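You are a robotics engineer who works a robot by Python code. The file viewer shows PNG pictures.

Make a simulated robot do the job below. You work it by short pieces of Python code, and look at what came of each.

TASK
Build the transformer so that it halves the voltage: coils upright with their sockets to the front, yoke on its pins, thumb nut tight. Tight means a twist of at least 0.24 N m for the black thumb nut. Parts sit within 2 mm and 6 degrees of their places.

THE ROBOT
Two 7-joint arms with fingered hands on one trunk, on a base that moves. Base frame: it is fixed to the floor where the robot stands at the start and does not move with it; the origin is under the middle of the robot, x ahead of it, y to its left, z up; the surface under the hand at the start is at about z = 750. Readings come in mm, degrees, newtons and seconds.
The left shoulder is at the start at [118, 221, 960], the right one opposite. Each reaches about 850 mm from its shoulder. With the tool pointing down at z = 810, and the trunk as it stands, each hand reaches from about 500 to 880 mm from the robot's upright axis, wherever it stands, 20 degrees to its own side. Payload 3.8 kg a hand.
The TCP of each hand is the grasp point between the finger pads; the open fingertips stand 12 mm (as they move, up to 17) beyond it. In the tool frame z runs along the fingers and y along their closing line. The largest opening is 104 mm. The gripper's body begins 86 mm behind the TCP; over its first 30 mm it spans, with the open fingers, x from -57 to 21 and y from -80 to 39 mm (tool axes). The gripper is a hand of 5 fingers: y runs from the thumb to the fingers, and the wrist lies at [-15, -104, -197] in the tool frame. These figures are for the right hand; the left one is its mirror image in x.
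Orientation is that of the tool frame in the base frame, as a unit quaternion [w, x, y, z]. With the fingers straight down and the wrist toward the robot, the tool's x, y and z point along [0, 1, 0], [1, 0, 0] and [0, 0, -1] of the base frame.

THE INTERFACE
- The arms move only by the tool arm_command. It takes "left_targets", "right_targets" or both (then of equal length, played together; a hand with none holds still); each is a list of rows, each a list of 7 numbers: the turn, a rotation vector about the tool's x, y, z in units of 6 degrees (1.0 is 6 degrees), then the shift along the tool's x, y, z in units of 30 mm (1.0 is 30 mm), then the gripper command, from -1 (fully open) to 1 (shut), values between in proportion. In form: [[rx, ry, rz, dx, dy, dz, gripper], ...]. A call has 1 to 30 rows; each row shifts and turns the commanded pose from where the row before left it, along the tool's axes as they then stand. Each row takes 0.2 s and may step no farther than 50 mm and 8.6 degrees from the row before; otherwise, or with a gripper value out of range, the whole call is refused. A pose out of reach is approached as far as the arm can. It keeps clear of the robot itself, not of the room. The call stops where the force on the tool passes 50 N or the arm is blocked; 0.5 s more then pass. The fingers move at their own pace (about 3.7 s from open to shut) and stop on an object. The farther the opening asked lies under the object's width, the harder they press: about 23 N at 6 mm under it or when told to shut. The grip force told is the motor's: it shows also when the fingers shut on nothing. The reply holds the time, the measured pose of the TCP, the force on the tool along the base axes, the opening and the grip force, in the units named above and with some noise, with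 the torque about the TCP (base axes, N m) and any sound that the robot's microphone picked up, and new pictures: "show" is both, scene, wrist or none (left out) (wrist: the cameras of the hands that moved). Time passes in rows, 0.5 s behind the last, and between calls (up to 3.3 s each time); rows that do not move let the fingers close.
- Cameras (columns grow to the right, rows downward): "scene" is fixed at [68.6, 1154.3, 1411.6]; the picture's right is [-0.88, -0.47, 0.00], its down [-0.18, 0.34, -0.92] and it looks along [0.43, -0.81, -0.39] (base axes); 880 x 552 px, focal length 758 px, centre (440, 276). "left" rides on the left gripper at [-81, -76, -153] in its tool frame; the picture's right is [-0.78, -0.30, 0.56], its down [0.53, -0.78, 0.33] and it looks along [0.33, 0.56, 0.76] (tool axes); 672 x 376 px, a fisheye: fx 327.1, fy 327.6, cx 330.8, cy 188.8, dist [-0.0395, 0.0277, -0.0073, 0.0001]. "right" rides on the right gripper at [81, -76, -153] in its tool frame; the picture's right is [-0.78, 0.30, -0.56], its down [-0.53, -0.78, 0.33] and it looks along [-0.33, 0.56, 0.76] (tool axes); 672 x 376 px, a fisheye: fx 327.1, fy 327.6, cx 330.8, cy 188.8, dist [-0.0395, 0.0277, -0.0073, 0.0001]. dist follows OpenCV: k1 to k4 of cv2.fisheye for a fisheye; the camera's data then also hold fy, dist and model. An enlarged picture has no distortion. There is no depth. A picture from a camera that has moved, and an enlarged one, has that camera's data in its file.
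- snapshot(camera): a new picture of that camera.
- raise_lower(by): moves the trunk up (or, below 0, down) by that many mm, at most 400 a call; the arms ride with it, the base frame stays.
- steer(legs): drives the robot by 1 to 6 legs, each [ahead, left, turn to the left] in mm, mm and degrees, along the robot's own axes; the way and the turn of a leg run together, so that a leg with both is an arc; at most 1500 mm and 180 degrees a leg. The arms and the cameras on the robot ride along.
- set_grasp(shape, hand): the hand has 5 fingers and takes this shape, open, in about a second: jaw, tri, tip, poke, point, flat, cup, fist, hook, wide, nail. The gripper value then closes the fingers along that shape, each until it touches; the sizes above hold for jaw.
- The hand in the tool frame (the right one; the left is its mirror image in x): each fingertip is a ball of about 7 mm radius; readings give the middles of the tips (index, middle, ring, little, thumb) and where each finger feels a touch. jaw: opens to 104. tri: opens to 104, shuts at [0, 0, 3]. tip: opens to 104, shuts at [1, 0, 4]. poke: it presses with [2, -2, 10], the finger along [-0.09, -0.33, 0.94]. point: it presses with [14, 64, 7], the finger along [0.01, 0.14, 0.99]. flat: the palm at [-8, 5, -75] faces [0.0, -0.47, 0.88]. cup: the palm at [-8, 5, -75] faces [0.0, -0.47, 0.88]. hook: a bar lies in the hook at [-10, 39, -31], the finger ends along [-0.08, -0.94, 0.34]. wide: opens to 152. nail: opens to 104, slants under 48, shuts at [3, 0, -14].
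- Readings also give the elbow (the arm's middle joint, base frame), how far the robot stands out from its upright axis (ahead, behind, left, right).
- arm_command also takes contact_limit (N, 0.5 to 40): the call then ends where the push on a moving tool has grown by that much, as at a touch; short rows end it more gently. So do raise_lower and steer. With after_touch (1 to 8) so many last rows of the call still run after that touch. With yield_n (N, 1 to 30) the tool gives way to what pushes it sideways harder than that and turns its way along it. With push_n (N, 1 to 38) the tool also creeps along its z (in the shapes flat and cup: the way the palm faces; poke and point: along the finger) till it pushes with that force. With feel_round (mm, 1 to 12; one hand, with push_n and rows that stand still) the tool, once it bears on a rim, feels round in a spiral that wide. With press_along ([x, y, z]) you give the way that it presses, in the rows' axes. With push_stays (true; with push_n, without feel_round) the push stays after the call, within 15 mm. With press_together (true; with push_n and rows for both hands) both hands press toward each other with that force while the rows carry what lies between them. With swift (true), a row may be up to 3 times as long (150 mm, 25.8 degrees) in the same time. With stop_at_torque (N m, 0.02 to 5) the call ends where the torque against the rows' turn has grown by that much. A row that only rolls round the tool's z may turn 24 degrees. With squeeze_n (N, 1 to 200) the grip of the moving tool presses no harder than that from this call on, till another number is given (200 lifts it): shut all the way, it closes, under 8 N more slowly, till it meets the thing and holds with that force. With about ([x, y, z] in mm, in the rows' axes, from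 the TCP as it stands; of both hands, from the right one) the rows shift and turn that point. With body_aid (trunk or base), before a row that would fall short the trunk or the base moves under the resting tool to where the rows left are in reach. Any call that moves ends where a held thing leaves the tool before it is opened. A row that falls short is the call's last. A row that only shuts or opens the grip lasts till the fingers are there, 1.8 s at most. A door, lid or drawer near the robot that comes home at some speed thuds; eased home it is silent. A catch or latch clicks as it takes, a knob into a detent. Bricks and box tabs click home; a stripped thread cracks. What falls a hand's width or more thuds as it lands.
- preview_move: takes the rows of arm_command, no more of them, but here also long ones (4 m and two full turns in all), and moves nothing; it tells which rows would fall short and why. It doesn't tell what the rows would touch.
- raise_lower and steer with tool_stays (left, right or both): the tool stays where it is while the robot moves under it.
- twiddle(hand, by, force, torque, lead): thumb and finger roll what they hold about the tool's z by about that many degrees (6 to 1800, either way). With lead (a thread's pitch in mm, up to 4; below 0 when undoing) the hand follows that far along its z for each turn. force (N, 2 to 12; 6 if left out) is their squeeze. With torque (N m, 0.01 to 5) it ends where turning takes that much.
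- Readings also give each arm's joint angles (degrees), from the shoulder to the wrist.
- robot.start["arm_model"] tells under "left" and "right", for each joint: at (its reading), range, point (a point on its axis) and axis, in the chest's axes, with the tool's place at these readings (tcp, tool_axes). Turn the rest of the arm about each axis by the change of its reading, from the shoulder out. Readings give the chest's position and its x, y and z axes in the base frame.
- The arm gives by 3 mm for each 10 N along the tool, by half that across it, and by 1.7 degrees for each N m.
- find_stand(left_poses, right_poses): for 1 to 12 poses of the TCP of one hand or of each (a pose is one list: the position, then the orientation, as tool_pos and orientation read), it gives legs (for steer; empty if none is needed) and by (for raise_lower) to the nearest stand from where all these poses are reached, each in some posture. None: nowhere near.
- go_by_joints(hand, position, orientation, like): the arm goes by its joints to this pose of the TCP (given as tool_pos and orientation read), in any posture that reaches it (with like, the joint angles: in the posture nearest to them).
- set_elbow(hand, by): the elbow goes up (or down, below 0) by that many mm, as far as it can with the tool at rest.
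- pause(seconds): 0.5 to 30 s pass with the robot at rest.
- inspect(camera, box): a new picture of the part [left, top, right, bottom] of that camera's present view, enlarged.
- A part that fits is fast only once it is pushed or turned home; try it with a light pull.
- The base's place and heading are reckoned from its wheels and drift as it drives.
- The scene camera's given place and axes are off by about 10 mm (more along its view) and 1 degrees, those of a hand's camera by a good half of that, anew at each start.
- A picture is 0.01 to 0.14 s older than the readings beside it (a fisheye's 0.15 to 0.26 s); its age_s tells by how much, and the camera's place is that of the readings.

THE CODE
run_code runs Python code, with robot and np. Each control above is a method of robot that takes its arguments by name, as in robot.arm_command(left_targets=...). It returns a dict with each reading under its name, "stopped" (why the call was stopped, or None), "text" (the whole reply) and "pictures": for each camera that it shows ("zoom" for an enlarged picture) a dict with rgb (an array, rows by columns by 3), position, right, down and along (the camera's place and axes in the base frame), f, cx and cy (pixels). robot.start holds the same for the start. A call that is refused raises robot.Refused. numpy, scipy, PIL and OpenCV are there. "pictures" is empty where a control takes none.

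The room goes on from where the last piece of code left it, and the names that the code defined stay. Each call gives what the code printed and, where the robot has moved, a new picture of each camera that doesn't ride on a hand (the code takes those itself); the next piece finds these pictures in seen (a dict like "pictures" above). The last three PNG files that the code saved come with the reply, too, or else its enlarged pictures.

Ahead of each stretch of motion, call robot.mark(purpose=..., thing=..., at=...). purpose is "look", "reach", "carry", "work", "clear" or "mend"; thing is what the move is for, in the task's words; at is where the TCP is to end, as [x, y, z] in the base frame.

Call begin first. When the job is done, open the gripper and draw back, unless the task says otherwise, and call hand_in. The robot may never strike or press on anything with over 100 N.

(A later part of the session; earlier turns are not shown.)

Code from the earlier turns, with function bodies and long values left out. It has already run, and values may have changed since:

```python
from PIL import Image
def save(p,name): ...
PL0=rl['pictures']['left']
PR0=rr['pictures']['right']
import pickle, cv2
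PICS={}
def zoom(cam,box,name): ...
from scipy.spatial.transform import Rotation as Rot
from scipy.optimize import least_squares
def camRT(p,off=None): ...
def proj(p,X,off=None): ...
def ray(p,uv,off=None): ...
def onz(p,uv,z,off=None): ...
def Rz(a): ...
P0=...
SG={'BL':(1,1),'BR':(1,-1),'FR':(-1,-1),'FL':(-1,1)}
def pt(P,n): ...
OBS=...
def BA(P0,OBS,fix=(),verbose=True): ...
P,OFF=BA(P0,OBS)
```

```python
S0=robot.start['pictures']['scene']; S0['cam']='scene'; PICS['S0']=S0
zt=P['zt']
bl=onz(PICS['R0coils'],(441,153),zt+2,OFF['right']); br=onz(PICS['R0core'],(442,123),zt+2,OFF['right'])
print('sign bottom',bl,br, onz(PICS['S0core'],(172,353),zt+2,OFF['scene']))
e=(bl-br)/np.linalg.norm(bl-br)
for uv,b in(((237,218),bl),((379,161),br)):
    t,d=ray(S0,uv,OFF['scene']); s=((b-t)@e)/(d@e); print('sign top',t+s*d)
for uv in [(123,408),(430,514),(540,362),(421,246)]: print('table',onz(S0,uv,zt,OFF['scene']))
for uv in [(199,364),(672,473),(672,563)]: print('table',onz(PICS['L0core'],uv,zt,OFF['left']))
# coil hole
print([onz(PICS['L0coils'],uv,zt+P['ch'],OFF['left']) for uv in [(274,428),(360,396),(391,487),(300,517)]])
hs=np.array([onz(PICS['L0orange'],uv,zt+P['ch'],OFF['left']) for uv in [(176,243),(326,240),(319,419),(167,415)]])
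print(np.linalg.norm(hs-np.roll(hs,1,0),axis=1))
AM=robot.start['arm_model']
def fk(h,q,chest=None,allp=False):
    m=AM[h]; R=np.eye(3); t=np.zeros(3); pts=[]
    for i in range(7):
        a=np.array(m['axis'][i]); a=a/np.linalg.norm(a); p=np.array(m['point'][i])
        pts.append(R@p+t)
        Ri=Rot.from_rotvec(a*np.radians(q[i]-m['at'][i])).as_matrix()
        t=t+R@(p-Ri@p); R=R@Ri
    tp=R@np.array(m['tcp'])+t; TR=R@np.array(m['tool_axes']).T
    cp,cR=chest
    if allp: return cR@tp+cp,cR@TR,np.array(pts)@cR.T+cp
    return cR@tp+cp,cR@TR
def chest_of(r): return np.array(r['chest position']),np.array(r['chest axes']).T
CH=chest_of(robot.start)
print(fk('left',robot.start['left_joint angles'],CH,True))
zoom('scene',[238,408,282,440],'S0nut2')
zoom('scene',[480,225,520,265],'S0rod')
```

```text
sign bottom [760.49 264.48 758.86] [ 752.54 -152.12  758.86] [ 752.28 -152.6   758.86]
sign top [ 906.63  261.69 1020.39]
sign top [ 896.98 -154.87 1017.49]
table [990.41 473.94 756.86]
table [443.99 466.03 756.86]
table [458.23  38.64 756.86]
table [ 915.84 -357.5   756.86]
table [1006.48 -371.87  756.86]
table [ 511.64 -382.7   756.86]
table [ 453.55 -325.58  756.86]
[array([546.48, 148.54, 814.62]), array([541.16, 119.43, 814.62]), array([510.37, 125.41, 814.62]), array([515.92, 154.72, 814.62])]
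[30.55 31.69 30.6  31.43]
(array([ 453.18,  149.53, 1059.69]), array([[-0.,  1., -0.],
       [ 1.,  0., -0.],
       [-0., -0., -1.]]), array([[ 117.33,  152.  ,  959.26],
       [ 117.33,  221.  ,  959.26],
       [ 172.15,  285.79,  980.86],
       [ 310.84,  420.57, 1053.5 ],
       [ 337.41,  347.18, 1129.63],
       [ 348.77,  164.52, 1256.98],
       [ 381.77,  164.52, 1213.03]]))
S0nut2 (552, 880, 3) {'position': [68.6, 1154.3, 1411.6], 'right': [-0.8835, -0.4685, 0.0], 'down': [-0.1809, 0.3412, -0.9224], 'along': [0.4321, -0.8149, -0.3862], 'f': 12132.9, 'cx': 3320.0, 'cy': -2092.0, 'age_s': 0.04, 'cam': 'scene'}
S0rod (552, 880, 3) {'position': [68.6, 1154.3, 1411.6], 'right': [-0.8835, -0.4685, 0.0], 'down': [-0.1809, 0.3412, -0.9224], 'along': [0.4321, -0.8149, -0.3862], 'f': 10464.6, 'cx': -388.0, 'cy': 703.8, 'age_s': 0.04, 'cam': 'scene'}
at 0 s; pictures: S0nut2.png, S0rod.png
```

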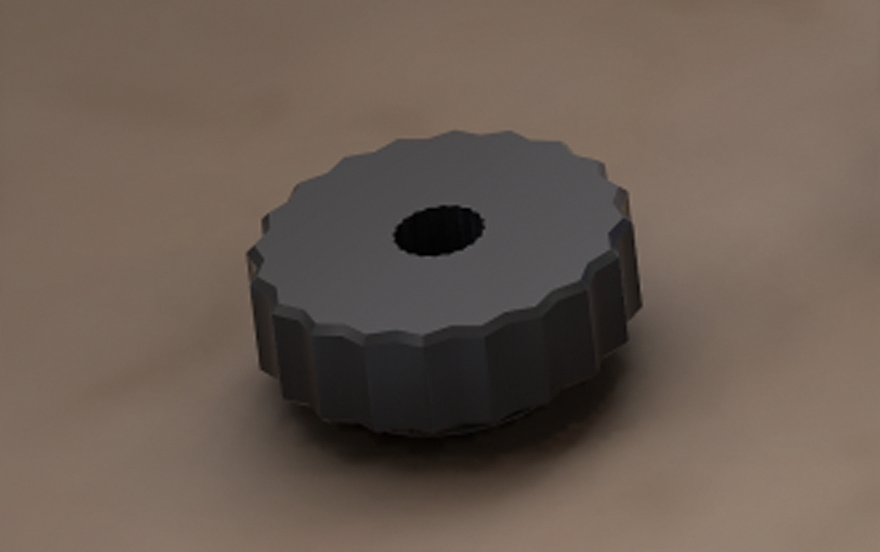

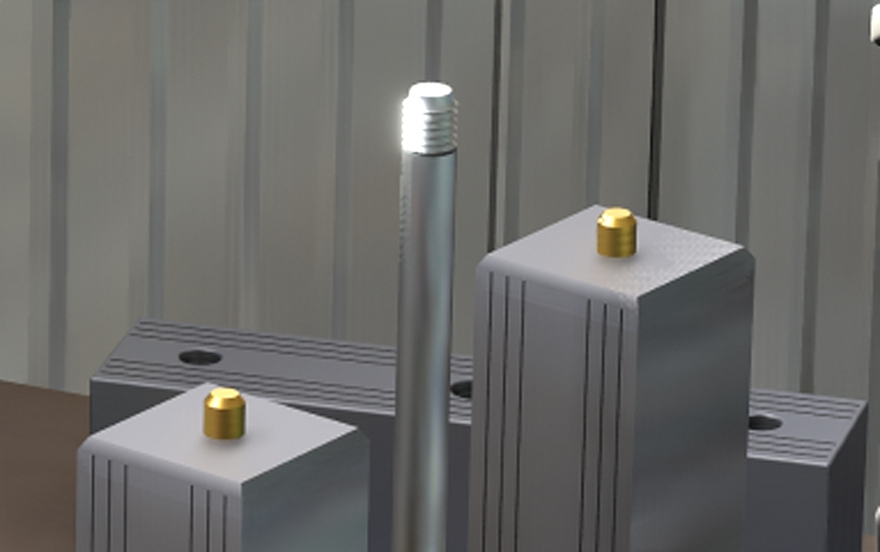

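```python
from scipy.spatial.transform import Slerp
R0=np.array([[0,1,0],[1,0,0],[0,0,-1.]]).T
def Rh(head,tilt=0): return Rz(head)@R0@Rot.from_euler('x',tilt,degrees=True).as_matrix()
def quat(R): q=Rot.from_matrix(R).as_quat(); return [float(q[3]),float(q[0]),float(q[1]),float(q[2])]
def Rq(q): return Rot.from_quat([q[1],q[2],q[3],q[0]]).as_matrix()
def pose(r,h): return np.array(r[h+'_tool_pos'],float),Rq(r[h+'_orientation'])
def heading(R): return np.degrees(np.arctan2(R[1,1],R[0,1]))
def ik(h,p,R,chest,q0,wm=1.0):
    lo,hi=np.array(AM[h]['range']).T
    def res(q):
        a,B=fk(h,q,chest); m=np.minimum(q-lo,hi-q)
        return np.r_[a-p,np.degrees(Rot.from_matrix(R.T@B).as_rotvec())*3,wm*np.exp(-m/12)*0.3]
    s=least_squares(res,np.clip(q0,lo+.1,hi-.1),bounds=(lo,hi),max_nfev=60)
    q=s.x; return q,np.linalg.norm(s.fun[:6]),np.min(np.minimum(q-lo,hi-q))
qL=np.array(robot.start['left_joint angles']); qR=np.array(robot.start['right_joint angles'])
for dz in (0,150,300):
    ch=(CH[0]+[0,0,dz],CH[1]); q=qL
    for hd in (0,-50,-100,-130,-149.7):
        q,e,m=ik('left',np.array([637.6,116.8,800]),Rh(hd),ch,q); print(dz,hd,q.round(0),round(e,1),round(m,1))
print(robot.find_stand(left_poses=[[637.6,116.8,795]+quat(Rh(-149.7)),[637.6,116.8,880]+quat(Rh(-149.7)),[641,-122,920]+quat(Rh(-13)),[641,-122,835]+quat(Rh(-13))]))
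print(robot.find_stand(right_poses=[[528,137,795]+quat(Rh(-11)),[619,-215,930]+quat(Rh(-13)),[619,-215,835]+quat(Rh(-13))]))
print(robot.find_stand(right_poses=[[695,-343,772]+quat(Rh(-81)),[630,-169,930]+quat(Rh(-13)),[630,-169,880]+quat(Rh(-13))]))
```

```text
0 0 [109.  44. -80. 105.  58. -80.  62.] 0.0 35.4
0 -50 [110.  48. -80.  94.  91. -61.  -5.] 0.0 49.9
0 -100 [111.  34. -80.  65. 119. -84. -69.] 0.0 31.2
0 -130 [ 121.   18. -104.   41.  140. -100. -105.] 0.0 15.3
0 -149.7 [ 122.    0. -134.   16.  161. -115. -133.] 0.3 0.0
150 0 [ 91.  42. -83. 101.  40. -69.  66.] 0.0 42.7
150 -50 [ 97.  47. -87.  91.  84. -45.  -8.] 0.0 53.2
150 -100 [102.  32. -91.  61. 123. -70. -81.] 0.0 41.4
150 -130 [ 105.   14. -101.   34.  131.  -92. -114.] 0.0 23.3
150 -149.7 [ 103.   -0. -100.   11.  123. -106. -137.] 5.4 9.0
300 0 [ 79.  35. -88.  84.  26. -53.  72.] 0.0 57.7
300 -50 [ 86.  37. -95.  73.  87. -28. -19.] 0.0 51.7
300 -100 [  88.   17.  -92.   32.  125.  -66. -100.] 0.0 30.1
300 -130 [  89.    3.  -90.   11.  117.  -83. -129.] 19.5 8.9
300 -149.7 [  89.    0.  -88.   11.  107.  -88. -143.] 31.5 8.9
{'stopped': None, 'text': 'legs: [[150.0, 0.0, 0.0]]\nby: 0.0', 'legs': [[150.0, 0.0, 0.0]], 'by': 0.0, 'pictures': {}}
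{'stopped': None, 'text': 'legs: []\nby: 0.0', 'legs': [], 'by': 0.0, 'pictures': {}}
{'stopped': None, 'text': 'legs: [[75.0, 0.0, 0.0]]\nby: 0.0', 'legs': [[75.0, 0.0, 0.0]], 'by': 0.0, 'pictures': {}}
at 0 s; pictures: scene
```

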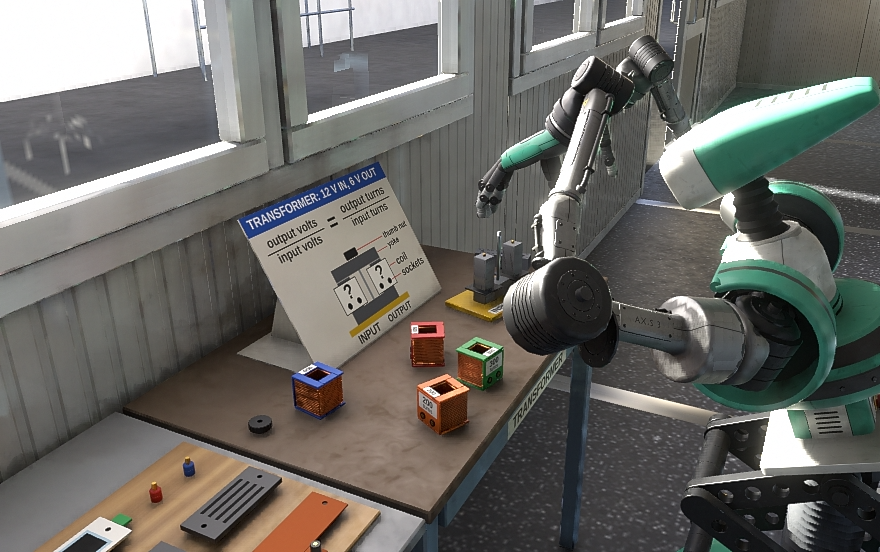

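```python
Lposes=[((637.6,116.8,880),-100),((637.6,116.8,870),-149.7),((637.6,116.8,790),-149.7),((637.6,116.8,900),-100),((641,-122,915),-13),((641,-122,830),-13),((759,419,768),0),((630,-169,915),-30)]
Rposes=[((528,137,880),-11),((528,137,790),-11),((619,-215,950),-13),((619,-215,830),-13),((695,-343,900),-50),((695,-343,850),-81),((695,-343,772),-81),((630,-169,930),-13)]
Rposes2=[((619,-215,950),30),((695,-343,850),99),((695,-343,772),99),((630,-169,930),-13)]
for dx,dz in ((90,0),(120,0),(90,120),(120,120),(120,200)):
    ch=(CH[0]+[dx,0,dz],CH[1]); print('--',dx,dz)
    for h,ps,q in(('left',Lposes,qL),('right',Rposes,qR),('right',Rposes2,qR)):
        o=[]
        for p_,hd in ps:
            q,e,m=ik(h,np.array(p_,float),Rh(hd),ch,q); o.append((round(e),round(m)))
        print(h,o)
zoom('scene',[560,380,880,552],'S0base')
zoom('left',[480,250,672,376],'L0base')
```

```text
-- 90 0
left [(0, 31), (0, 12), (0, 19), (0, 33), (0, 30), (0, 33), (0, 47), (0, 28)]
right [(0, 21), (0, 19), (0, 21), (0, 13), (0, 18), (0, 14), (0, 18), (0, 23)]
right [(0, 11), (202, 0), (187, 0), (0, 23)]
-- 120 0
left [(0, 31), (0, 14), (0, 21), (0, 34), (0, 29), (0, 33), (0, 48), (0, 29)]
right [(0, 21), (0, 17), (0, 18), (0, 7), (0, 16), (0, 12), (0, 17), (0, 19)]
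right [(0, 13), (202, 0), (188, 0), (0, 19)]
-- 90 120
left [(0, 36), (0, 18), (0, 26), (0, 41), (0, 33), (0, 32), (0, 50), (0, 29)]
right [(0, 18), (0, 17), (0, 13), (0, 13), (0, 27), (0, 20), (0, 25), (0, 16)]
right [(0, 11), (57, 0), (48, 0), (244, 0)]
-- 120 120
left [(0, 38), (0, 21), (0, 28), (0, 41), (0, 33), (0, 32), (0, 48), (0, 30)]
right [(0, 16), (0, 15), (0, 7), (0, 7), (0, 24), (0, 17), (0, 23), (0, 10)]
right [(0, 13), (179, 0), (58, 0), (261, 0)]
-- 120 200
left [(0, 43), (0, 24), (0, 31), (0, 42), (0, 33), (0, 32), (0, 48), (0, 29)]
right [(0, 15), (0, 16), (0, 6), (0, 12), (0, 30), (0, 23), (0, 28), (0, 9)]
right [(0, 11), (58, 0), (43, 0), (253, 0)]
S0base (552, 880, 3) {'position': [68.6, 1154.3, 1411.6], 'right': [-0.8835, -0.4685, 0.0], 'down': [-0.1809, 0.3412, -0.9224], 'along': [0.4321, -0.8149, -0.3862], 'f': 2085.3, 'cx': -330.0, 'cy': -207.0, 'age_s': 0.04, 'cam': 'scene'}
L0base (672, 672, 3) {'position': [377.1, 68.2, 1214.2], 'right': [-0.2956, -0.7771, -0.5557], 'down': [-0.7773, 0.5338, -0.333], 'along': [0.5554, 0.3335, -0.7618], 'f': 346.6, 'cx': -71.4, 'cy': -71.4, 'age_s': 0.228, 'cam': 'left'}
at 0 s; pictures: S0base.png, L0base.png
```

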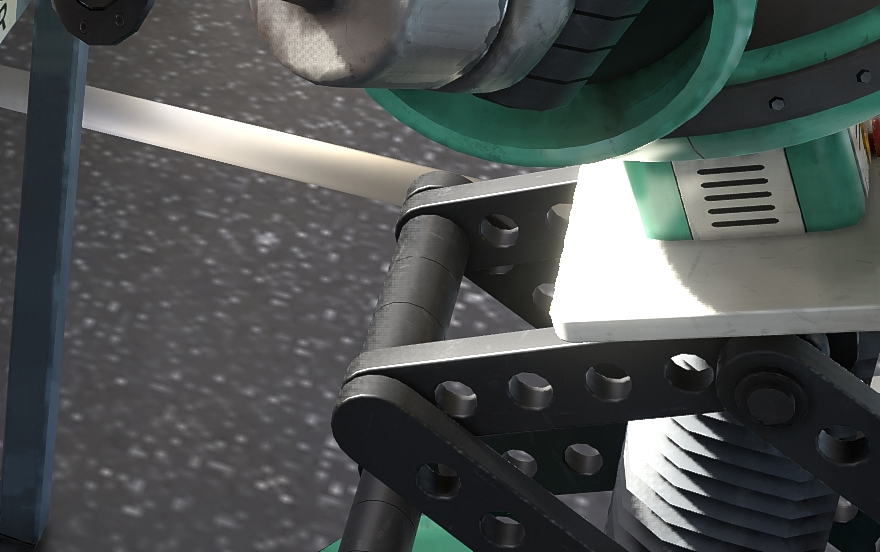

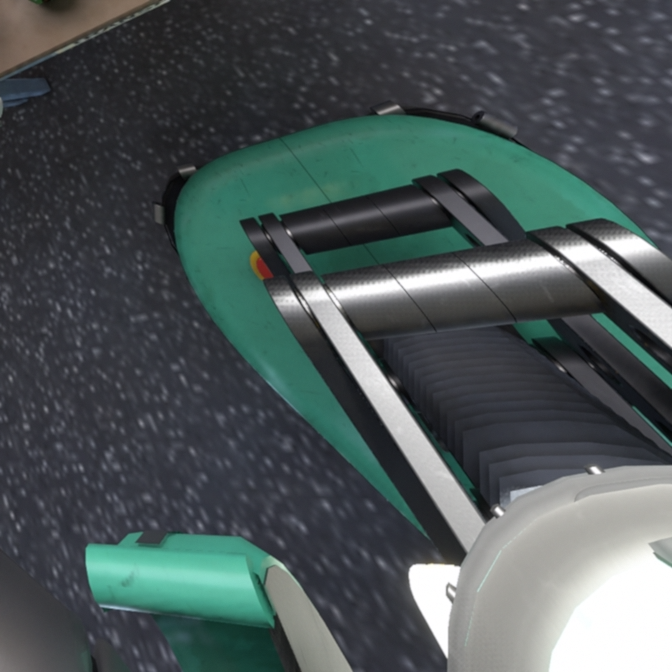

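```python
def chain(h,ps,ch,q,n=4,pr=True):
    prev=None
    for p_,hd in ps:
        p_=np.array(p_,float)
        if prev is not None:
            for s in np.linspace(0,1,n+1)[1:-1]:
                q,e,m=ik(h,prev[0]*(1-s)+p_*s,Rh(prev[1]*(1-s)+hd*s),ch,q)
        q,e,m=ik(h,p_,Rh(hd),ch,q); prev=(p_,hd)
        if pr: print(h,p_,hd,q.round(0),round(e),round(m),'elbow',fk(h,q,ch,True)[2][3].round(0))
    return q
for dx,dy,dz in ((100,0,130),):
    ch=(CH[0]+[dx,dy,dz],CH[1])
    chain('right',[((570,-162,1180),0),((650,-380,950),0),((695,-343,850),-81),((695,-343,772),-81),((630,-169,930),-13),((630,-169,880),-13)],ch,qR)
    chain('right',[((570,-162,1180),0),((650,-380,950),50),((695,-343,850),99),((695,-343,772),99),((630,-169,930),-13),((630,-169,880),-13)],ch,qR)
    chain('left',[((555,150,1190),0),((528,137,790),-11),((619,-215,950),-13),((619,-215,830),-13)]+Lposes,ch,qL)
```

```text
right [ 570. -162. 1180.] 0 [ 151.   55.  -77.  115.  -84.  102. -119.] 0 13 elbow [ 364. -443. 1213.]
right [ 650. -380.  950.] 0 [  95.   91.  -62.  117. -102.   66. -151.] 0 21 elbow [ 243. -514. 1096.]
right [ 695. -343.  850.] -81 [ 126.   53. -114.   99. -114.   98.  -54.] 0 17 elbow [ 411. -439. 1125.]
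right [ 695. -343.  772.] -81 [ 118.   50. -117.   95. -118.   90.  -49.] 0 25 elbow [ 424. -429. 1096.]
right [ 630. -169.  930.] -13 [ 131.   59. -102.  130. -117.   83.  -94.] 0 14 elbow [ 384. -457. 1140.]
right [ 630. -169.  880.] -13 [ 125.   59. -105.  131. -125.   80.  -90.] 0 13 elbow [ 389. -457. 1120.]
right [ 570. -162. 1180.] 0 [ 151.   55.  -77.  115.  -84.  102. -119.] 0 13 elbow [ 364. -443. 1213.]
right [ 650. -380.  950.] 50 [  24.  130.  -16.  125.  -90.   16. -172.] 88 0 elbow [ 240. -450. 1271.]
right [ 695. -343.  850.] 99 [ -34.  147.    2.   66. -164.  -75. -129.] 13 0 elbow [ 438. -379. 1200.]
right [ 695. -343.  772.] 99 [ -46.  147.    6.   61. -164.  -70. -132.] 9 0 elbow [ 457. -378. 1154.]
right [ 630. -169.  930.] -13 [ -19.  130.   46.  130. -108.   67.  -87.] 0 14 elbow [ 368. -431. 1229.]
right [ 630. -169.  880.] -13 [ -38.  125.   57.  131. -121.   72.  -85.] 0 13 elbow [ 389. -446. 1168.]
left [ 555.  150. 1190.] 0 [ 154.   53.  -78.  115.   99. -103.   63.] 0 12 elbow [ 362.  437. 1225.]
left [528. 137. 790.] -11 [ 130.   61. -132.  144.   35.  -62.   89.] 8 0 elbow [ 378.  464. 1120.]
left [ 619. -215.  950.] -13 [125.  -8. -92.  83.  66. -81.  81.] 0 15 elbow [ 496.  151. 1151.]
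left [ 619. -215.  830.] -13 [103.  -8. -92.  83.  44. -82.  81.] 0 15 elbow [ 498.  151. 1040.]
left [637.6 116.8 880. ] -100 [106.  52. -84.  98. 117. -71. -59.] 0 44 elbow [ 421.  432. 1070.]
left [637.6 116.8 870. ] -149.7 [ 121.   32. -107.   77.  135.  -92. -110.] 0 23 elbow [ 477.  354. 1121.]
left [637.6 116.8 790. ] -149.7 [ 112.   31. -107.   74.  129.  -87. -114.] 0 28 elbow [ 482.  347. 1078.]
left [637.6 116.8 900. ] -100 [109.  52. -85.  98. 119. -72. -58.] 0 43 elbow [ 421.  432. 1081.]
left [ 641. -122.  915.] -13 [118.  10. -92. 100.  59. -80.  80.] 0 33 elbow [ 508.  244. 1119.]
left [ 641. -122.  830.] -13 [110.  10. -98.  99.  50. -75.  84.] 0 33 elbow [ 510.  240. 1075.]
left [759. 419. 768.] 0 [ 98.  70. -91.  84.  73. -39.  23.] 0 56 elbow [ 342.  485. 1055.]
left [ 630. -169.  915.] -30 [118.   6. -91.  95.  62. -71.  65.] 0 29 elbow [ 510.  223. 1117.]
at 0 s; pictures: none, as the robot has not moved
```

```python
import time
sn=np.cross(e,np.array([906.63,261.69,1020.39])-bl); sn/=np.linalg.norm(sn); 
if sn[0]>0: sn=-sn
su=-e; sv=np.cross(sn,su)
def onplane(p,uv,X0,n,off):
    t,d=ray(p,uv,off); return t+d*((X0-t)@n)/(d@n)
def flat(yaw): return (Rz(yaw)@[0,-1,0],Rz(yaw)@[1,0,0])
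def coilpt(P,k,v): return np.array([P[k+'x'],P[k+'y'],P['zt']])+Rz(P[k+'yaw'])@np.array(v,float)
PATCH={}
def addp(n,X,uv,hw,hh): PATCH[n]=dict(X=np.array(X,float),u=uv[0],v=uv[1],hw=hw,hh=hh,T=None)
addp('in',onz(PICS['R0core'],(211,321),zt+P['zb'],OFF['right']),flat(P['cyaw']),30,9)
addp('out',onz(PICS['R0core'],(388,485),zt+P['zb'],OFF['right']),flat(P['cyaw']),30,9)
for k in('r','g','o','bu'): addp('lab'+k,coilpt(P,k,[-22,0,P['ch']]),flat(P[k+'yaw']),12,5.5)
for i in(-1,0,1): addp('yk%d'%i,pt(P,'yh.%d'%i),flat(P['yyaw']),8,8)
RES=0.2
def rectify(p,X,u,v,hw,hh,off,res=RES,gray=True,T=None):
    a=np.arange(-round(hw/res),round(hw/res)+1)*res; b=np.arange(round(hh/res),-round(hh/res)-1,-1)*res
    A,B=np.meshgrid(a,b); W=X+A.reshape(-1,1)*u+B.reshape(-1,1)*v
    uv=proj(p,W,off).astype(np.float32)-0.5
    im=cv2.remap(p['rgb'],uv[:,0].reshape(A.shape),uv[:,1].reshape(A.shape),cv2.INTER_LINEAR)
    return cv2.cvtColor(im,cv2.COLOR_RGB2GRAY) if gray else im
PL0['cam']='left'; PR0['cam']='right'
Xs=(bl+br)/2+sv*120
Image.fromarray(np.vstack([rectify(p_,Xs,su,sv,220,130,OFF[p_['cam']],res=.5,gray=False) for p_ in(PL0,PR0)])).save('a.png')
t0=time.time()
for i in range(3):
    r=robot.snapshot(camera='right'); print(r['pictures']['right']['position'],r['text'],r.keys())
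print(time.time()-t0)
```

```text
Traceback (most recent call last):
  File "code12", line 3, in <module>
    sn=np.cross(e,np.array([906.63,261.69,1020.39])-bl); sn/=np.linalg.norm(sn);
ValueError: At least one array has zero dimension
at 0 s; pictures: none, as the robot has not moved
```

```python
import time
su=(br-bl)/np.linalg.norm(bl-br)
sn=np.cross(su,np.array([906.63,261.69,1020.39])-bl); sn/=np.linalg.norm(sn); 
if sn[0]>0: sn=-sn
sv=np.cross(sn,su)
def onplane(p,uv,X0,n,off):
    t,d=ray(p,uv,off); return t+d*((X0-t)@n)/(d@n)
def flat(yaw): return (Rz(yaw)@[0,-1,0],Rz(yaw)@[1,0,0])
def coilpt(P,k,v): return np.array([P[k+'x'],P[k+'y'],P['zt']])+Rz(P[k+'yaw'])@np.array(v,float)
PATCH={}
def addp(n,X,uv,hw,hh): PATCH[n]=dict(X=np.array(X,float),u=uv[0],v=uv[1],hw=hw,hh=hh,T=None)
addp('in',onz(PICS['R0core'],(211,321),zt+P['zb'],OFF['right']),flat(P['cyaw']),30,9)
addp('out',onz(PICS['R0core'],(388,485),zt+P['zb'],OFF['right']),flat(P['cyaw']),30,9)
for k in('r','g','o','bu'): addp('lab'+k,coilpt(P,k,[-22,0,P['ch']]),flat(P[k+'yaw']),12,5.5)
for i in(-1,0,1): addp('yk%d'%i,pt(P,'yh.%d'%i),flat(P['yyaw']),8,8)
RES=0.2
def rectify(p,X,u,v,hw,hh,off,res=RES,gray=True):
    a=np.arange(-round(hw/res),round(hw/res)+1)*res; b=np.arange(round(hh/res),-round(hh/res)-1,-1)*res
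    A,B=np.meshgrid(a,b); W=X+A.reshape(-1,1)*u+B.reshape(-1,1)*v
    uv=proj(p,W,off).astype(np.float32)-0.5
    im=cv2.remap(p['rgb'],uv[:,0].reshape(A.shape),uv[:,1].reshape(A.shape),cv2.INTER_LINEAR)
    return cv2.cvtColor(im,cv2.COLOR_RGB2GRAY) if gray else im
PL0['cam']='left'; PR0['cam']='right'
Xs=(bl+br)/2+sv*120
Image.fromarray(np.vstack([rectify(p_,Xs,su,sv,220,130,OFF[p_['cam']],res=.5,gray=False) for p_ in(PL0,PR0)])).save('a.png')
t0=time.time()
for i in range(3):
    r=robot.snapshot(camera='right'); print(r['pictures']['right']['position'],r['text'],r.keys())
print(time.time()-t0)
```

```text
[ 393.8  -81.5 1207.8] taken dict_keys(['stopped', 'text', 'taken', 'pictures'])
[ 393.8  -81.5 1207.8] taken dict_keys(['stopped', 'text', 'taken', 'pictures'])
[ 393.8  -81.5 1207.8] taken dict_keys(['stopped', 'text', 'taken', 'pictures'])
4.503006458282471
at 0 s; pictures: a.png
```

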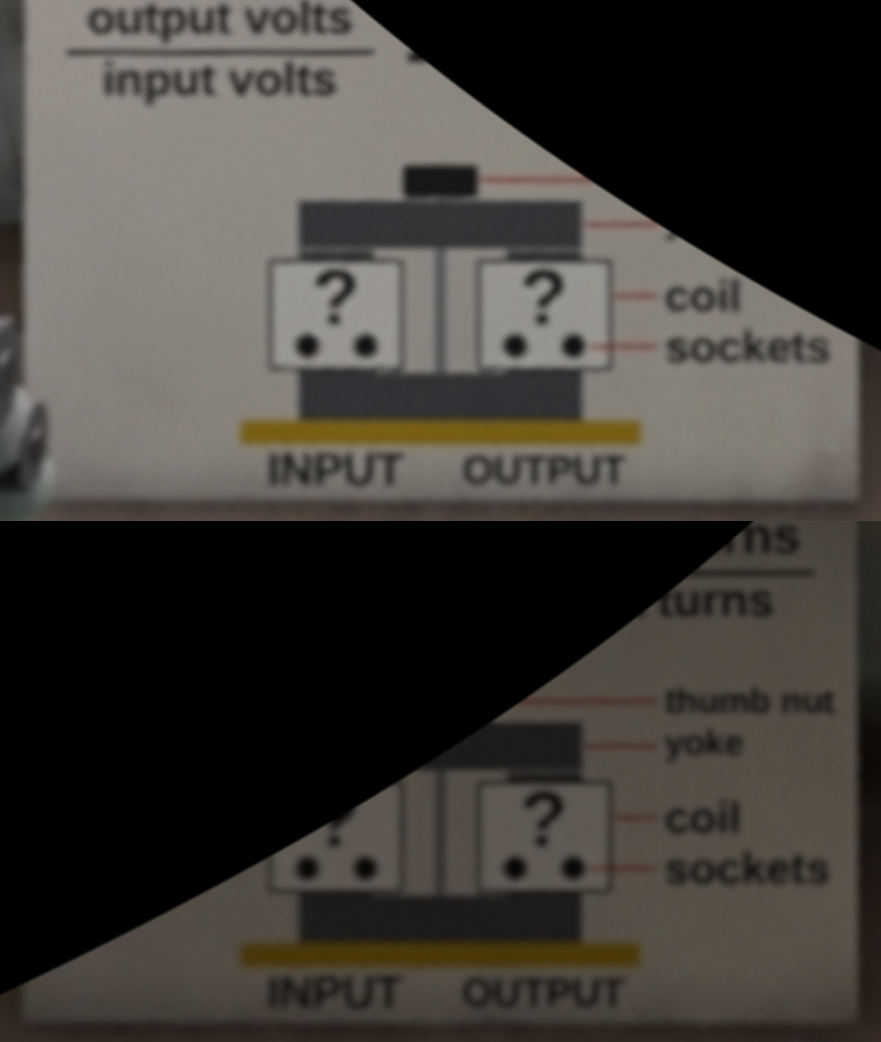

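```python
for n,(a,b),hw,hh in(('sIN',(335,470),24,11),('sOUT',(545,470),24,11),('sq1',(335,315),24,24),('sq2',(545,315),24,24),('ssock',(748,348),24,11),('svolt',(220,80),24,12),('sthumb',(750,182),24,10)):
    addp(n,Xs+su*(a-440)*.5+sv*(260-b)*.5,(su,sv),hw,hh)
VIEW={}   # view name -> whole picture (camera data)
POBS=[]   # (view, landmark, direction in camera axes)
DRIFT={0:np.zeros(3)}; EPOCH=0
def w2b(X,ep):  # model world -> the base frame as reckoned in that epoch
    d=DRIFT[ep]; c=np.array([630,0,0.]); return (np.asarray(X,float)-c)@Rz(d[2]).T+c+[d[0],d[1],0]
def newview(cam,name):
    p=robot.snapshot(camera=cam)['pictures'][cam]; p['cam']=cam; p['view']=name; p['ep']=0 if cam=='scene' else EPOCH; VIEW[name]=p; return p
def zoomat(vn,X,rad,name=None):
    v=VIEW[vn]; R,t=camRT(v,OFF[v['cam']]); X=np.array(X,float); d=(X-t)/np.linalg.norm(X-t)
    a=np.cross(d,R[:,1]); a/=np.linalg.norm(a); b=np.cross(d,a)
    uv=proj(v,np.array([X+rad*a,X-rad*a,X+rad*b,X-rad*b]),OFF[v['cam']]); H,W=v['rgb'].shape[:2]
    box=[max(0,int(uv[:,0].min())),max(0,int(uv[:,1].min())),min(W,int(uv[:,0].max())+1),min(H,int(uv[:,1].max())+1)]
    p=robot.inspect(camera=v['cam'],box=box)['pictures']['zoom']; p['cam']=v['cam']; p['view']=vn; p['ep']=v['ep']
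    if name: PICS[name]=p; save(p,name+'.png')
    return p
def track(vn,names=None,search=7,thr=0.8):
    v=VIEW[vn]; off=OFF[v['cam']]; H,W=v['rgb'].shape[:2]; out={}
    for n,q in PATCH.items():
        if (names and n not in names) or q.get('gone'): continue
        X=w2b(q['X'],v['ep']); uv=proj(v,X,off)[0]
        if not(5<uv[0]<W-5 and 5<uv[1]<H-5): continue
        p=zoomat(vn,X,q['hw']+search+2)
        if q['T'] is None:
            q['T']=cv2.GaussianBlur(rectify(p,X,q['u'],q['v'],q['hw'],q['hh'],off),(0,0),1.5); dx=dy=0; sc=1
        else:
            im=cv2.GaussianBlur(rectify(p,X,q['u'],q['v'],q['hw']+search,q['hh']+search,off),(0,0),1.5)
            c=cv2.matchTemplate(im,q['T'],cv2.TM_CCOEFF_NORMED); _,sc,_,(i,j)=cv2.minMaxLoc(c)
            if sc<thr or i in(0,c.shape[1]-1) or j in(0,c.shape[0]-1): out[n]='x%.2f'%sc; continue
            fi=i+.5*(c[j,i-1]-c[j,i+1])/(c[j,i-1]-2*c[j,i]+c[j,i+1]); fj=j+.5*(c[j-1,i]-c[j+1,i])/(c[j-1,i]-2*c[j,i]+c[j+1,i])
            dx=(fi-(c.shape[1]-1)/2)*RES; dy=-(fj-(c.shape[0]-1)/2)*RES
        uv=proj(p,X+dx*q['u']+dy*q['v'],off)[0]
        POBS.append(({k:w for k,w in p.items() if k!='rgb'},n,uv)); out[n]='%.1f,%.1f(%.2f)'%(dx,dy,sc)
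    print(vn,out)
newview('right','R0'); newview('left','L0'); newview('scene','S0')
for k,p in PICS.items(): p['view']=k[:2]; p['ep']=0
track('R0',['in','out','yk-1','yk0','yk1','sOUT','sq2','ssock','sthumb'])
track('L0',['labr','labg','labo','sIN','sq1','svolt','in','out','yk-1','sOUT','sq2','ssock'])
track('R0',['labr','labg','sIN'])
track('S0',['labr','labg','labo','labbu','sIN','sq1','svolt','sOUT','sq2','ssock','sthumb','yk1'])
```

```text
R0 {'in': '0.0,0.0(1.00)', 'out': '0.0,0.0(1.00)', 'yk-1': '0.0,0.0(1.00)', 'yk0': '0.0,0.0(1.00)', 'yk1': '0.0,0.0(1.00)', 'sOUT': '0.0,0.0(1.00)', 'sq2': '0.0,0.0(1.00)', 'ssock': '0.0,0.0(1.00)', 'sthumb': '0.0,0.0(1.00)'}
L0 {'in': '0.0,0.5(1.00)', 'out': '-0.2,0.5(1.00)', 'labr': '0.0,0.0(1.00)', 'labg': '0.0,0.0(1.00)', 'labo': '0.0,0.0(1.00)', 'yk-1': '-0.3,-0.1(0.99)', 'sIN': '0.0,0.0(1.00)', 'sOUT': '0.4,0.3(1.00)', 'sq1': '0.0,0.0(1.00)', 'sq2': '0.1,0.0(1.00)', 'ssock': '-0.0,0.1(1.00)', 'svolt': '0.0,0.0(1.00)'}
R0 {'labr': '0.3,0.2(1.00)', 'labg': '-0.1,-0.7(0.99)', 'sIN': '-0.6,-0.3(1.00)'}
S0 {'labr': '-1.1,0.9(0.98)', 'labg': '1.4,0.6(0.99)', 'labo': '-1.2,1.6(0.82)', 'labbu': '0.0,0.0(1.00)', 'yk1': '0.7,-0.7(0.83)', 'sIN': '3.1,-0.3(0.99)', 'sOUT': '2.9,-0.1(0.99)', 'sq1': '2.2,-0.7(0.99)', 'sq2': '1.7,-0.8(0.99)', 'ssock': '1.3,-0.9(0.99)', 'svolt': '0.8,-1.0(1.00)', 'sthumb': '0.0,-1.6(0.99)'}
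at 0 s; pictures: 066_zoom.png, 067_zoom.png, 068_zoom.png
```

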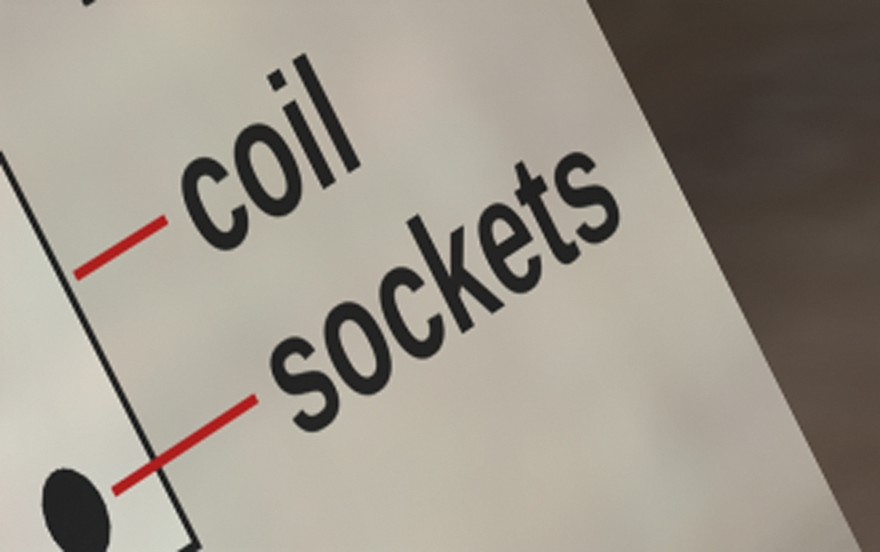

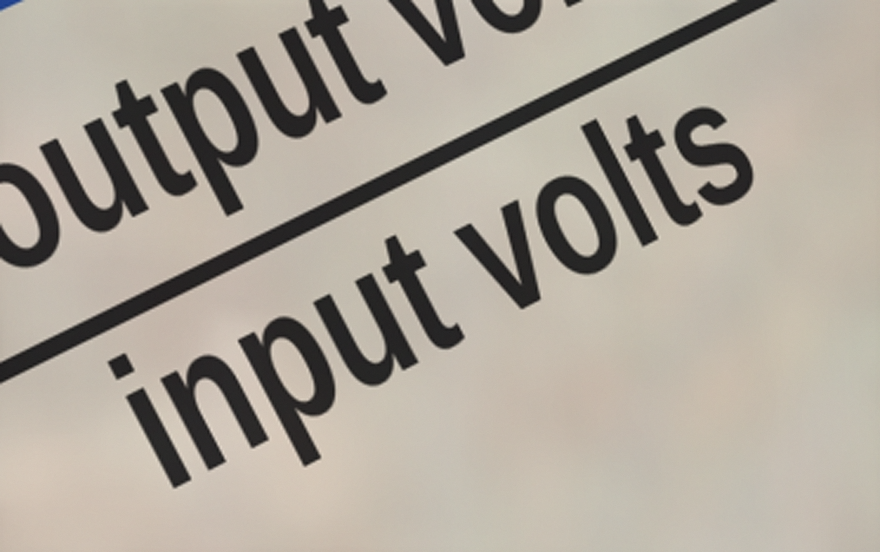

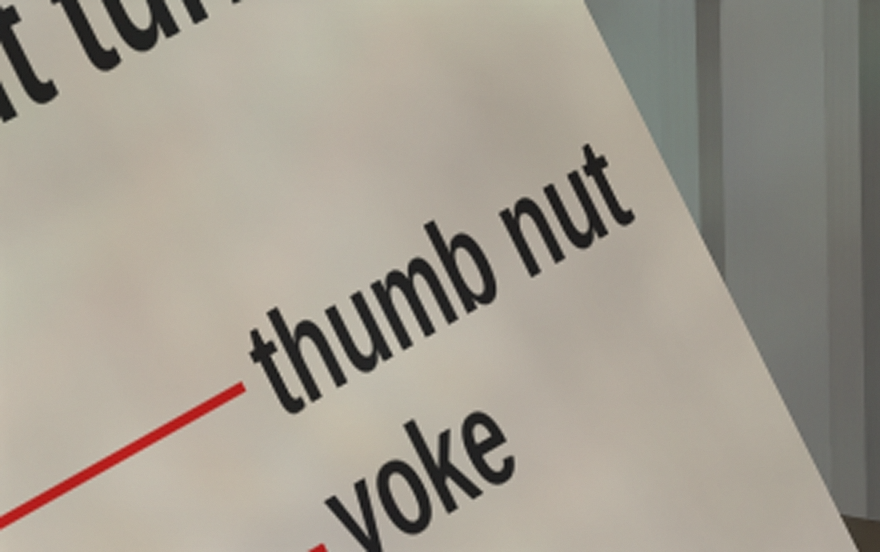

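```python
def tipsheet(vn,r,h,idx=(0,4),rad=16):
    v=VIEW[vn]; p0,R=pose(r,h); ims=[]
    for i in idx:
        X=p0+R@np.array(r[h+'_fingertips'][i]); p=zoomat(vn,X,rad); PICS[vn+'tip%d'%i]=p
        im=p['rgb'].copy(); Rc,t=camRT(p,OFF[p['cam']]); d=(X-t)/np.linalg.norm(X-t); a=np.cross(d,[0,0,1.]); a/=np.linalg.norm(a); b=np.cross(d,a)
        th=np.linspace(0,6.283,40); uv=proj(p,X+7*(np.outer(np.cos(th),a)+np.outer(np.sin(th),b)),OFF[p['cam']])
        cv2.polylines(im,[np.int32(uv)],True,(255,0,0),1,cv2.LINE_AA); ims.append(cv2.resize(im,None,fx=.6,fy=.6,interpolation=cv2.INTER_AREA))
    return np.hstack(ims)
Image.fromarray(np.vstack([tipsheet('L0',robot.start,'left',(0,1,4)),tipsheet('R0',robot.start,'right',(0,1,4))])).save('a.png')
```

```text
at 0 s; pictures: a.png
```

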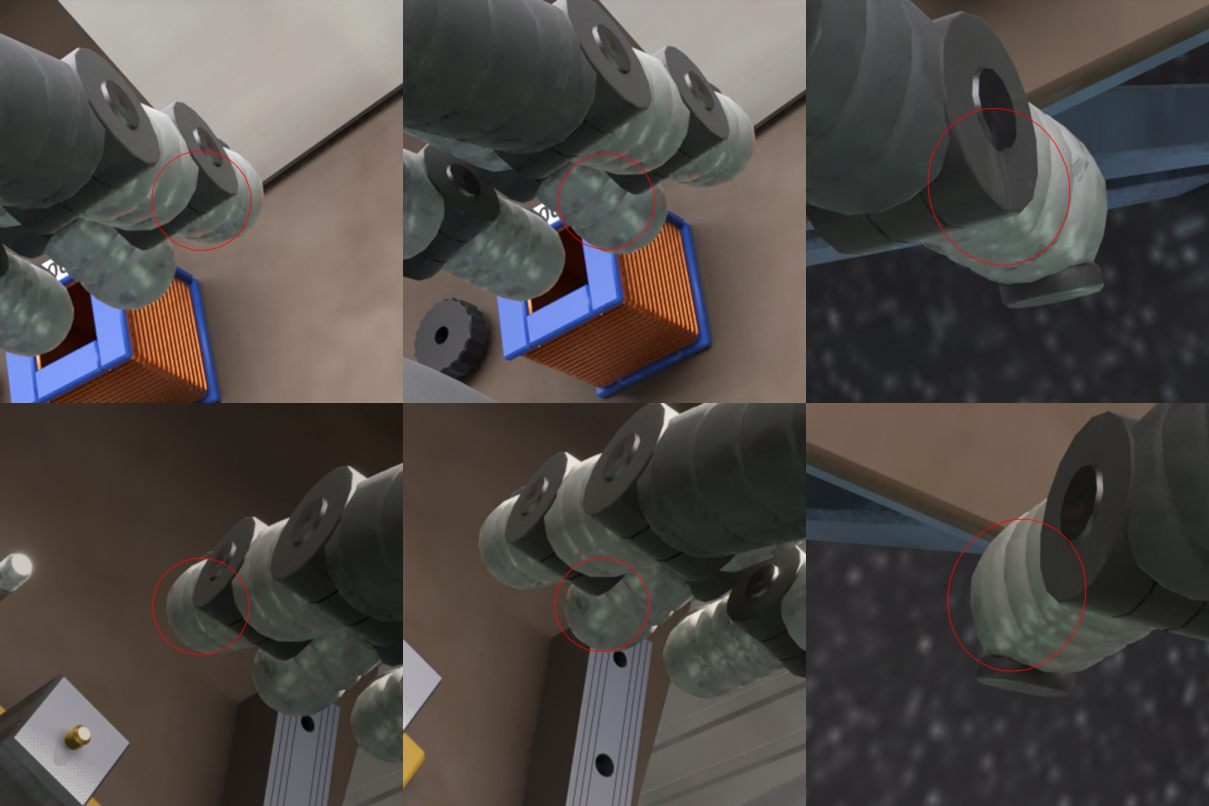

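```python
ch=(CH[0]+[75,0,150],CH[1])
chain('right',[((545,-162,1204),0),((528,137,880),-11),((528,137,790),-11),((619,-215,950),-13),((619,-215,830),-13),((695,-343,850),-81),((695,-343,772),-81),((630,-169,930),-13),((630,-169,880),-13)],ch,qR)
chain('left',[((530,150,1210),0)]+Lposes,ch,qL)
VOFF={}
def voff(p): return OFF[p['cam']]+VOFF.get(p.get('view'),np.zeros(6))
PRI={}  # parameter -> (value, sigma)
def BA2(verbose=True):
    global P
    keys=list(P); ln=[n for n in PATCH if any(o[1]==n for o in POBS)]
    vs=sorted({o[0]['view'] for o in POBS if o[0]['cam']!='scene'}|{PICS[k]['view'] for k in OBS if PICS[k]['cam']!='scene'}); eps=[k for k in DRIFT if k]
    x0=np.r_[[P[k] for k in keys],OFF['scene'],OFF['left'],OFF['right'],np.ravel([PATCH[n]['X'] for n in ln]),np.ravel([VOFF.get(v,np.zeros(6)) for v in vs]),np.ravel([DRIFT[k] for k in eps])]
    items=[]
    def mk(p,n,uv,s):
        d=np.array([(uv[0]-p['cx'])/p['f'],(uv[1]-p['cy'])/p['f'],1]); items.append((p['view'],n,d/np.linalg.norm(d),s,camRT(p),p['cam'],p['ep']))
    for pn,ob in OBS.items():
        for n,uv in ob.items(): mk(PICS[pn],n,uv,.5)
    for p,n,uv in POBS: mk(p,n,uv,.15 if p['cam']!='scene' else .3)
    D=np.array([i[2] for i in items]); S=np.array([i[3] for i in items]); RR=np.array([i[4][0] for i in items]); TT=np.array([i[4][1] for i in items]); EP=np.array([i[6] for i in items])
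    names=sorted({i[1] for i in items})
    def unpack(x):
        i=len(keys); P_=dict(zip(keys,x[:i])); O=dict(zip(('scene','left','right'),x[i:i+18].reshape(3,6))); i+=18
        L=dict(zip(ln,x[i:i+3*len(ln)].reshape(-1,3))); i+=3*len(ln)
        V=dict(zip(vs,x[i:i+6*len(vs)].reshape(-1,6))); i+=6*len(vs)
        return P_,O,L,V,dict(zip(eps,x[i:].reshape(-1,3)))
    def res(x,rep=False):
        P_,O,L,V,Dr=unpack(x); DRIFT.update(Dr)
        XX={n:(L[n] if n in L else pt(P_,n)) for n in names}
        X=np.array([XX[i[1]] for i in items])
        for k in eps: X[EP==k]=w2b(X[EP==k],k)
        o=np.array([O[i[5]]+V.get(i[0],0) for i in items])
        t=TT+np.einsum('nij,nj->ni',RR,o[:,:3]); R=RR@Rot.from_rotvec(np.radians(o[:,3:])).as_matrix()
        E=np.cross(np.einsum('nji,nj->ni',R,X-t),D)
        if rep:
            en=np.linalg.norm(E,axis=1)
            for v in sorted({i[0] for i in items}):
                ii=[k for k,i in enumerate(items) if i[0]==v]; w=max(ii,key=lambda k:en[k]/S[k])
                print(v,len(ii),'rms %.2f'%np.sqrt(np.mean(en[ii]**2)),'worst',items[w][1],'%.2f'%en[w],V.get(v))
        return np.r_[(E/S[:,None]).ravel(),O['scene']/np.array([8,8,14,.7,.7,.7]),O['left']/np.array([4,4,4,.4,.4,.4]),O['right']/np.array([4,4,4,.4,.4,.4]),
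            np.ravel([V[v]/np.array([.4,.4,.4,.05,.05,.05]) for v in vs]),np.ravel([Dr[k]/np.array([4,4,.4]) for k in eps]),(P_['zt']-750)/10,[(P_[k]-a)/s for k,(a,s) in PRI.items()]]
    s=least_squares(res,x0,loss='soft_l1',f_scale=2,x_scale='jac',max_nfev=40)
    res(s.x,verbose); P_,O,L,V,Dr=unpack(s.x); P=P_; OFF.update(O); VOFF.update(V)
    for n in ln: PATCH[n]['X']=L[n]
    sd=np.sqrt(np.diag(np.linalg.pinv(s.jac.T@s.jac)))
    if verbose:
        print({k:round(float(v),1) for k,v in P.items()}); print(OFF,DRIFT); print('sd zt,cx,cy',sd[:3],'L',sd[len(keys)+6:len(keys)+12],'R',sd[len(keys)+12:len(keys)+18])
BA2()
def path(start,wps,g0,vmax=40,wmax=8.0,n=None,smooth=True):
    """wps: (pos,R,grip). Smooth path through the waypoints, eased at both ends."""
    from scipy.interpolate import PchipInterpolator
    ps=np.array([start[0]]+[w[0] for w in wps],float); Rs=Rot.from_matrix([start[1]]+[w[1] for w in wps]); gs=[g0]+[w[2] for w in wps]
    L=[max(np.linalg.norm(ps[i+1]-ps[i])/vmax,np.degrees((Rs[i].inv()*Rs[i+1]).magnitude())/wmax,1e-3) for i in range(len(wps))]
    s=np.r_[0,np.cumsum(L)]; N=n or int(np.ceil(s[-1]*1.04+1.8))
    w=np.minimum(1,np.minimum(np.arange(N)+.8,N-np.arange(N)-.2)/2.4); u=np.clip(np.cumsum(w)/w.sum()*s[-1],0,s[-1])
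    pp=PchipInterpolator(s,ps)(u) if smooth else np.array([np.interp(u,s,ps[:,k]) for k in range(3)]).T
    return list(zip(pp,Slerp(s,Rs)(u).as_matrix(),np.interp(u,s,gs)))
def rows(start,seq):
    p,R=start; out=[]
    for p1,R1,g in seq:
        out.append([float(v) for v in np.r_[np.degrees(Rot.from_matrix(R.T@R1).as_rotvec())/6,R.T@(p1-p)/30,np.clip(g,-1,1)]]); p,R=p1,R1
    return out
def gw(w): return 1-2*w/104
LAST=robot.start
def brief(r,hs=('left','right')):
    global LAST
    LAST={**LAST,**r}
    print('t',r.get('time'),'stopped:',r['stopped'])
    for h in hs:
        if h+'_tool_pos' in r:
            p,R=pose(r,h); print(h,p,'head %.1f'%heading(R),'z',R[:,2].round(3).tolist(),'F',r[h+'_contact_force'],'M',r[h+'_moment'],'w',r[h+'_gripper_width'],'gf',r[h+'_finger_force'],'q',r[h+'_joint angles'])
    known=set(robot.start)
    for k in r:
        if k not in known: print('  ',k,':',r[k])
```

```text
right [ 545. -162. 1204.] 0 [ 152.   55.  -79.  115.  -83.  101. -119.] 0 14 elbow [ 336. -443. 1237.]
right [528. 137. 880.] -11 [ 127.   -5. -104.  103. -112.   90.  -59.] 0 18 elbow [ 474. -168. 1174.]
right [528. 137. 790.] -11 [ 109.   -5. -108.   99. -128.   92.  -59.] 0 18 elbow [ 480. -167. 1085.]
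right [ 619. -215.  950.] -13 [ 127.   67.  -99.  129. -118.   81. -103.] 0 15 elbow [ 329. -479. 1141.]
right [ 619. -215.  830.] -13 [ 115.   65. -108.  127. -137.   71.  -94.] 0 17 elbow [ 341. -475. 1107.]
right [ 695. -343.  850.] -81 [ 126.   48. -119.   91. -112.   92.  -55.] 0 23 elbow [ 405. -420. 1148.]
right [ 695. -343.  772.] -81 [ 113.   46. -115.   87. -119.   88.  -52.] 0 27 elbow [ 415. -413. 1101.]
right [ 630. -169.  930.] -13 [ 128.   57. -103.  125. -120.   80.  -95.] 0 19 elbow [ 371. -450. 1151.]
right [ 630. -169.  880.] -13 [ 122.   56. -106.  125. -128.   77.  -91.] 0 19 elbow [ 376. -449. 1131.]
left [ 530.  150. 1210.] 0 [ 154.   53.  -78.  115.   99. -103.   63.] 0 12 elbow [ 337.  437. 1245.]
left [637.6 116.8 880. ] -100 [101.  47. -79.  90. 114. -73. -62.] 0 42 elbow [ 408.  416. 1070.]
left [637.6 116.8 870. ] -149.7 [ 119.   28. -109.   68.  136.  -93. -115.] 0 22 elbow [ 464.  331. 1130.]
left [637.6 116.8 790. ] -149.7 [ 109.   25. -107.   63.  130.  -89. -119.] 0 26 elbow [ 467.  321. 1085.]
left [637.6 116.8 900. ] -100 [108.  48. -86.  91. 119. -72. -63.] 0 43 elbow [ 410.  418. 1095.]
left [ 641. -122.  915.] -13 [119.   9. -96.  95.  59. -75.  78.] 0 32 elbow [ 484.  239. 1138.]
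left [ 641. -122.  830.] -13 [105.   9. -96.  93.  46. -74.  79.] 0 32 elbow [ 482.  237. 1067.]
left [759. 419. 768.] 0 [ 96.  64. -91.  75.  75. -37.  19.] 0 56 elbow [ 342.  469. 1064.]
left [ 630. -169.  915.] -30 [114.   6. -91.  90.  60. -69.  61.] 0 29 elbow [ 486.  220. 1117.]
L0 55 rms 0.42 worst sh.i.BL 1.00 [-0.04  0.03  0.05 -0.01  0.    0.  ]
R0 50 rms 0.54 worst base.t.FL 1.40 [ 0.02  0.03  0.01 -0.01  0.   -0.  ]
S0 57 rms 0.44 worst base.b.BL 1.11 None
{'zt': 758.6, 'cx': 627.5, 'cy': -166.6, 'cyaw': -13.2, 'd': 47.3, 'leg': 13.8, 'zleg': 107.4, 'zpin': 113.2, 'zrod': 145.9, 'sh': 26.6, 'zsh': 42.4, 'bx': 57.7, 'by': 97.3, 'bx0': 0.0, 'zb': 11.0, 'rx': 635.8, 'ry': 117.1, 'ryaw': -149.8, 'gx': 527.1, 'gy': 137.1, 'gyaw': -11.1, 'ox': 524.0, 'oy': 272.1, 'oyaw': -115.6, 'ca': 28.2, 'cb': 28.1, 'ch': 57.6, 'yx': 691.3, 'yy': -339.0, 'yyaw': -80.9, 'yh': 27.2, 'nx': 757.2, 'ny': 418.7, 'nh': 14.2, 'bux': 714.9, 'buy': 326.2, 'buyaw': 171.1}
{'scene': array([  7.03, -14.13,  13.22,  -0.66,  -0.  ,   0.44]), 'left': array([-4.  ,  3.48,  6.51, -0.66,  0.08,  0.32]), 'right': array([ 2.52,  2.97,  1.08, -0.64,  0.32, -0.28])} {0: array([0., 0., 0.])}
sd zt,cx,cy [5.59 4.35 4.1 ] L [3.12 3.06 3.21 0.18 0.12 0.2 ] R [3.38 3.24 3.11 0.17 0.14 0.2 ]
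at 0 s; pictures: none, as the robot has not moved
```

```python
robot.mark(purpose="reach",thing="coil (300 turns)",at=[545,-162,1204])
r=robot.raise_lower(by=150); brief(r); print(r['chest position'],r['chest axes'])
newview('right','R1'); newview('left','L1')
track('R1',['in','out','yk-1','yk0','sOUT','sq2','ssock','sthumb','labr','labg','sIN','labo'])
track('L1',['labr','labg','labo','sIN','sq1','svolt','in','out','yk-1','sOUT','ssock'])
save(VIEW['L1'],'a.png')
```

```text
t 2.5 stopped: None
left [ 454.7  150.8 1207.1] head -0.2 z [-0.001, 0.004, -1.0] F [0.2, 0.1, 0.7] M [0.01, 0.02, -0.02] w 103.6 gf 0.1 q [106.4, 42.3, -49.5, 110.4, 75.4, -115.2, 56.9]
right [ 469.3 -164.  1200.9] head -0.2 z [-0.001, 0.001, -1.0] F [0.3, 0.3, 0.0] M [-0.01, -0.03, 0.05] w 103.6 gf 0.1 q [110.3, 47.1, -56.5, 109.0, -102.0, 108.6, -125.0]
[14.7, -0.2, 1144.4] [[0.9884, 0.0, -0.1516], [0.0, 1.0, 0.0001], [0.1516, -0.0001, 0.9884]]
R1 {'in': '-1.9,1.6(0.98)', 'out': '-2.2,1.5(0.98)', 'labr': '-0.1,-2.4(0.99)', 'labg': '-1.5,2.0(0.99)', 'labo': '-1.3,-2.1(0.99)', 'yk-1': '-2.2,-1.8(1.00)', 'yk0': '-5.8,2.6(0.98)', 'sIN': '-0.6,1.7(0.99)', 'sOUT': '-1.1,1.6(0.98)', 'sq2': '-1.0,1.5(0.99)', 'ssock': '-1.5,1.5(0.99)', 'sthumb': '-1.5,1.2(0.98)'}
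L1 {'in': '-6.1,-1.1(0.96)', 'out': 'x0.95', 'labr': '3.5,-3.4(0.99)', 'labg': '-5.1,0.8(0.99)', 'labo': '0.4,-5.6(1.00)', 'yk-1': 'x0.53', 'sIN': '-5.0,0.2(0.99)', 'sOUT': '-5.5,-0.4(0.97)', 'sq1': '-4.5,0.1(0.99)', 'ssock': '-5.7,-1.2(0.98)', 'svolt': '-3.3,0.2(0.99)'}
at 2 s; pictures: scene, a.png
```

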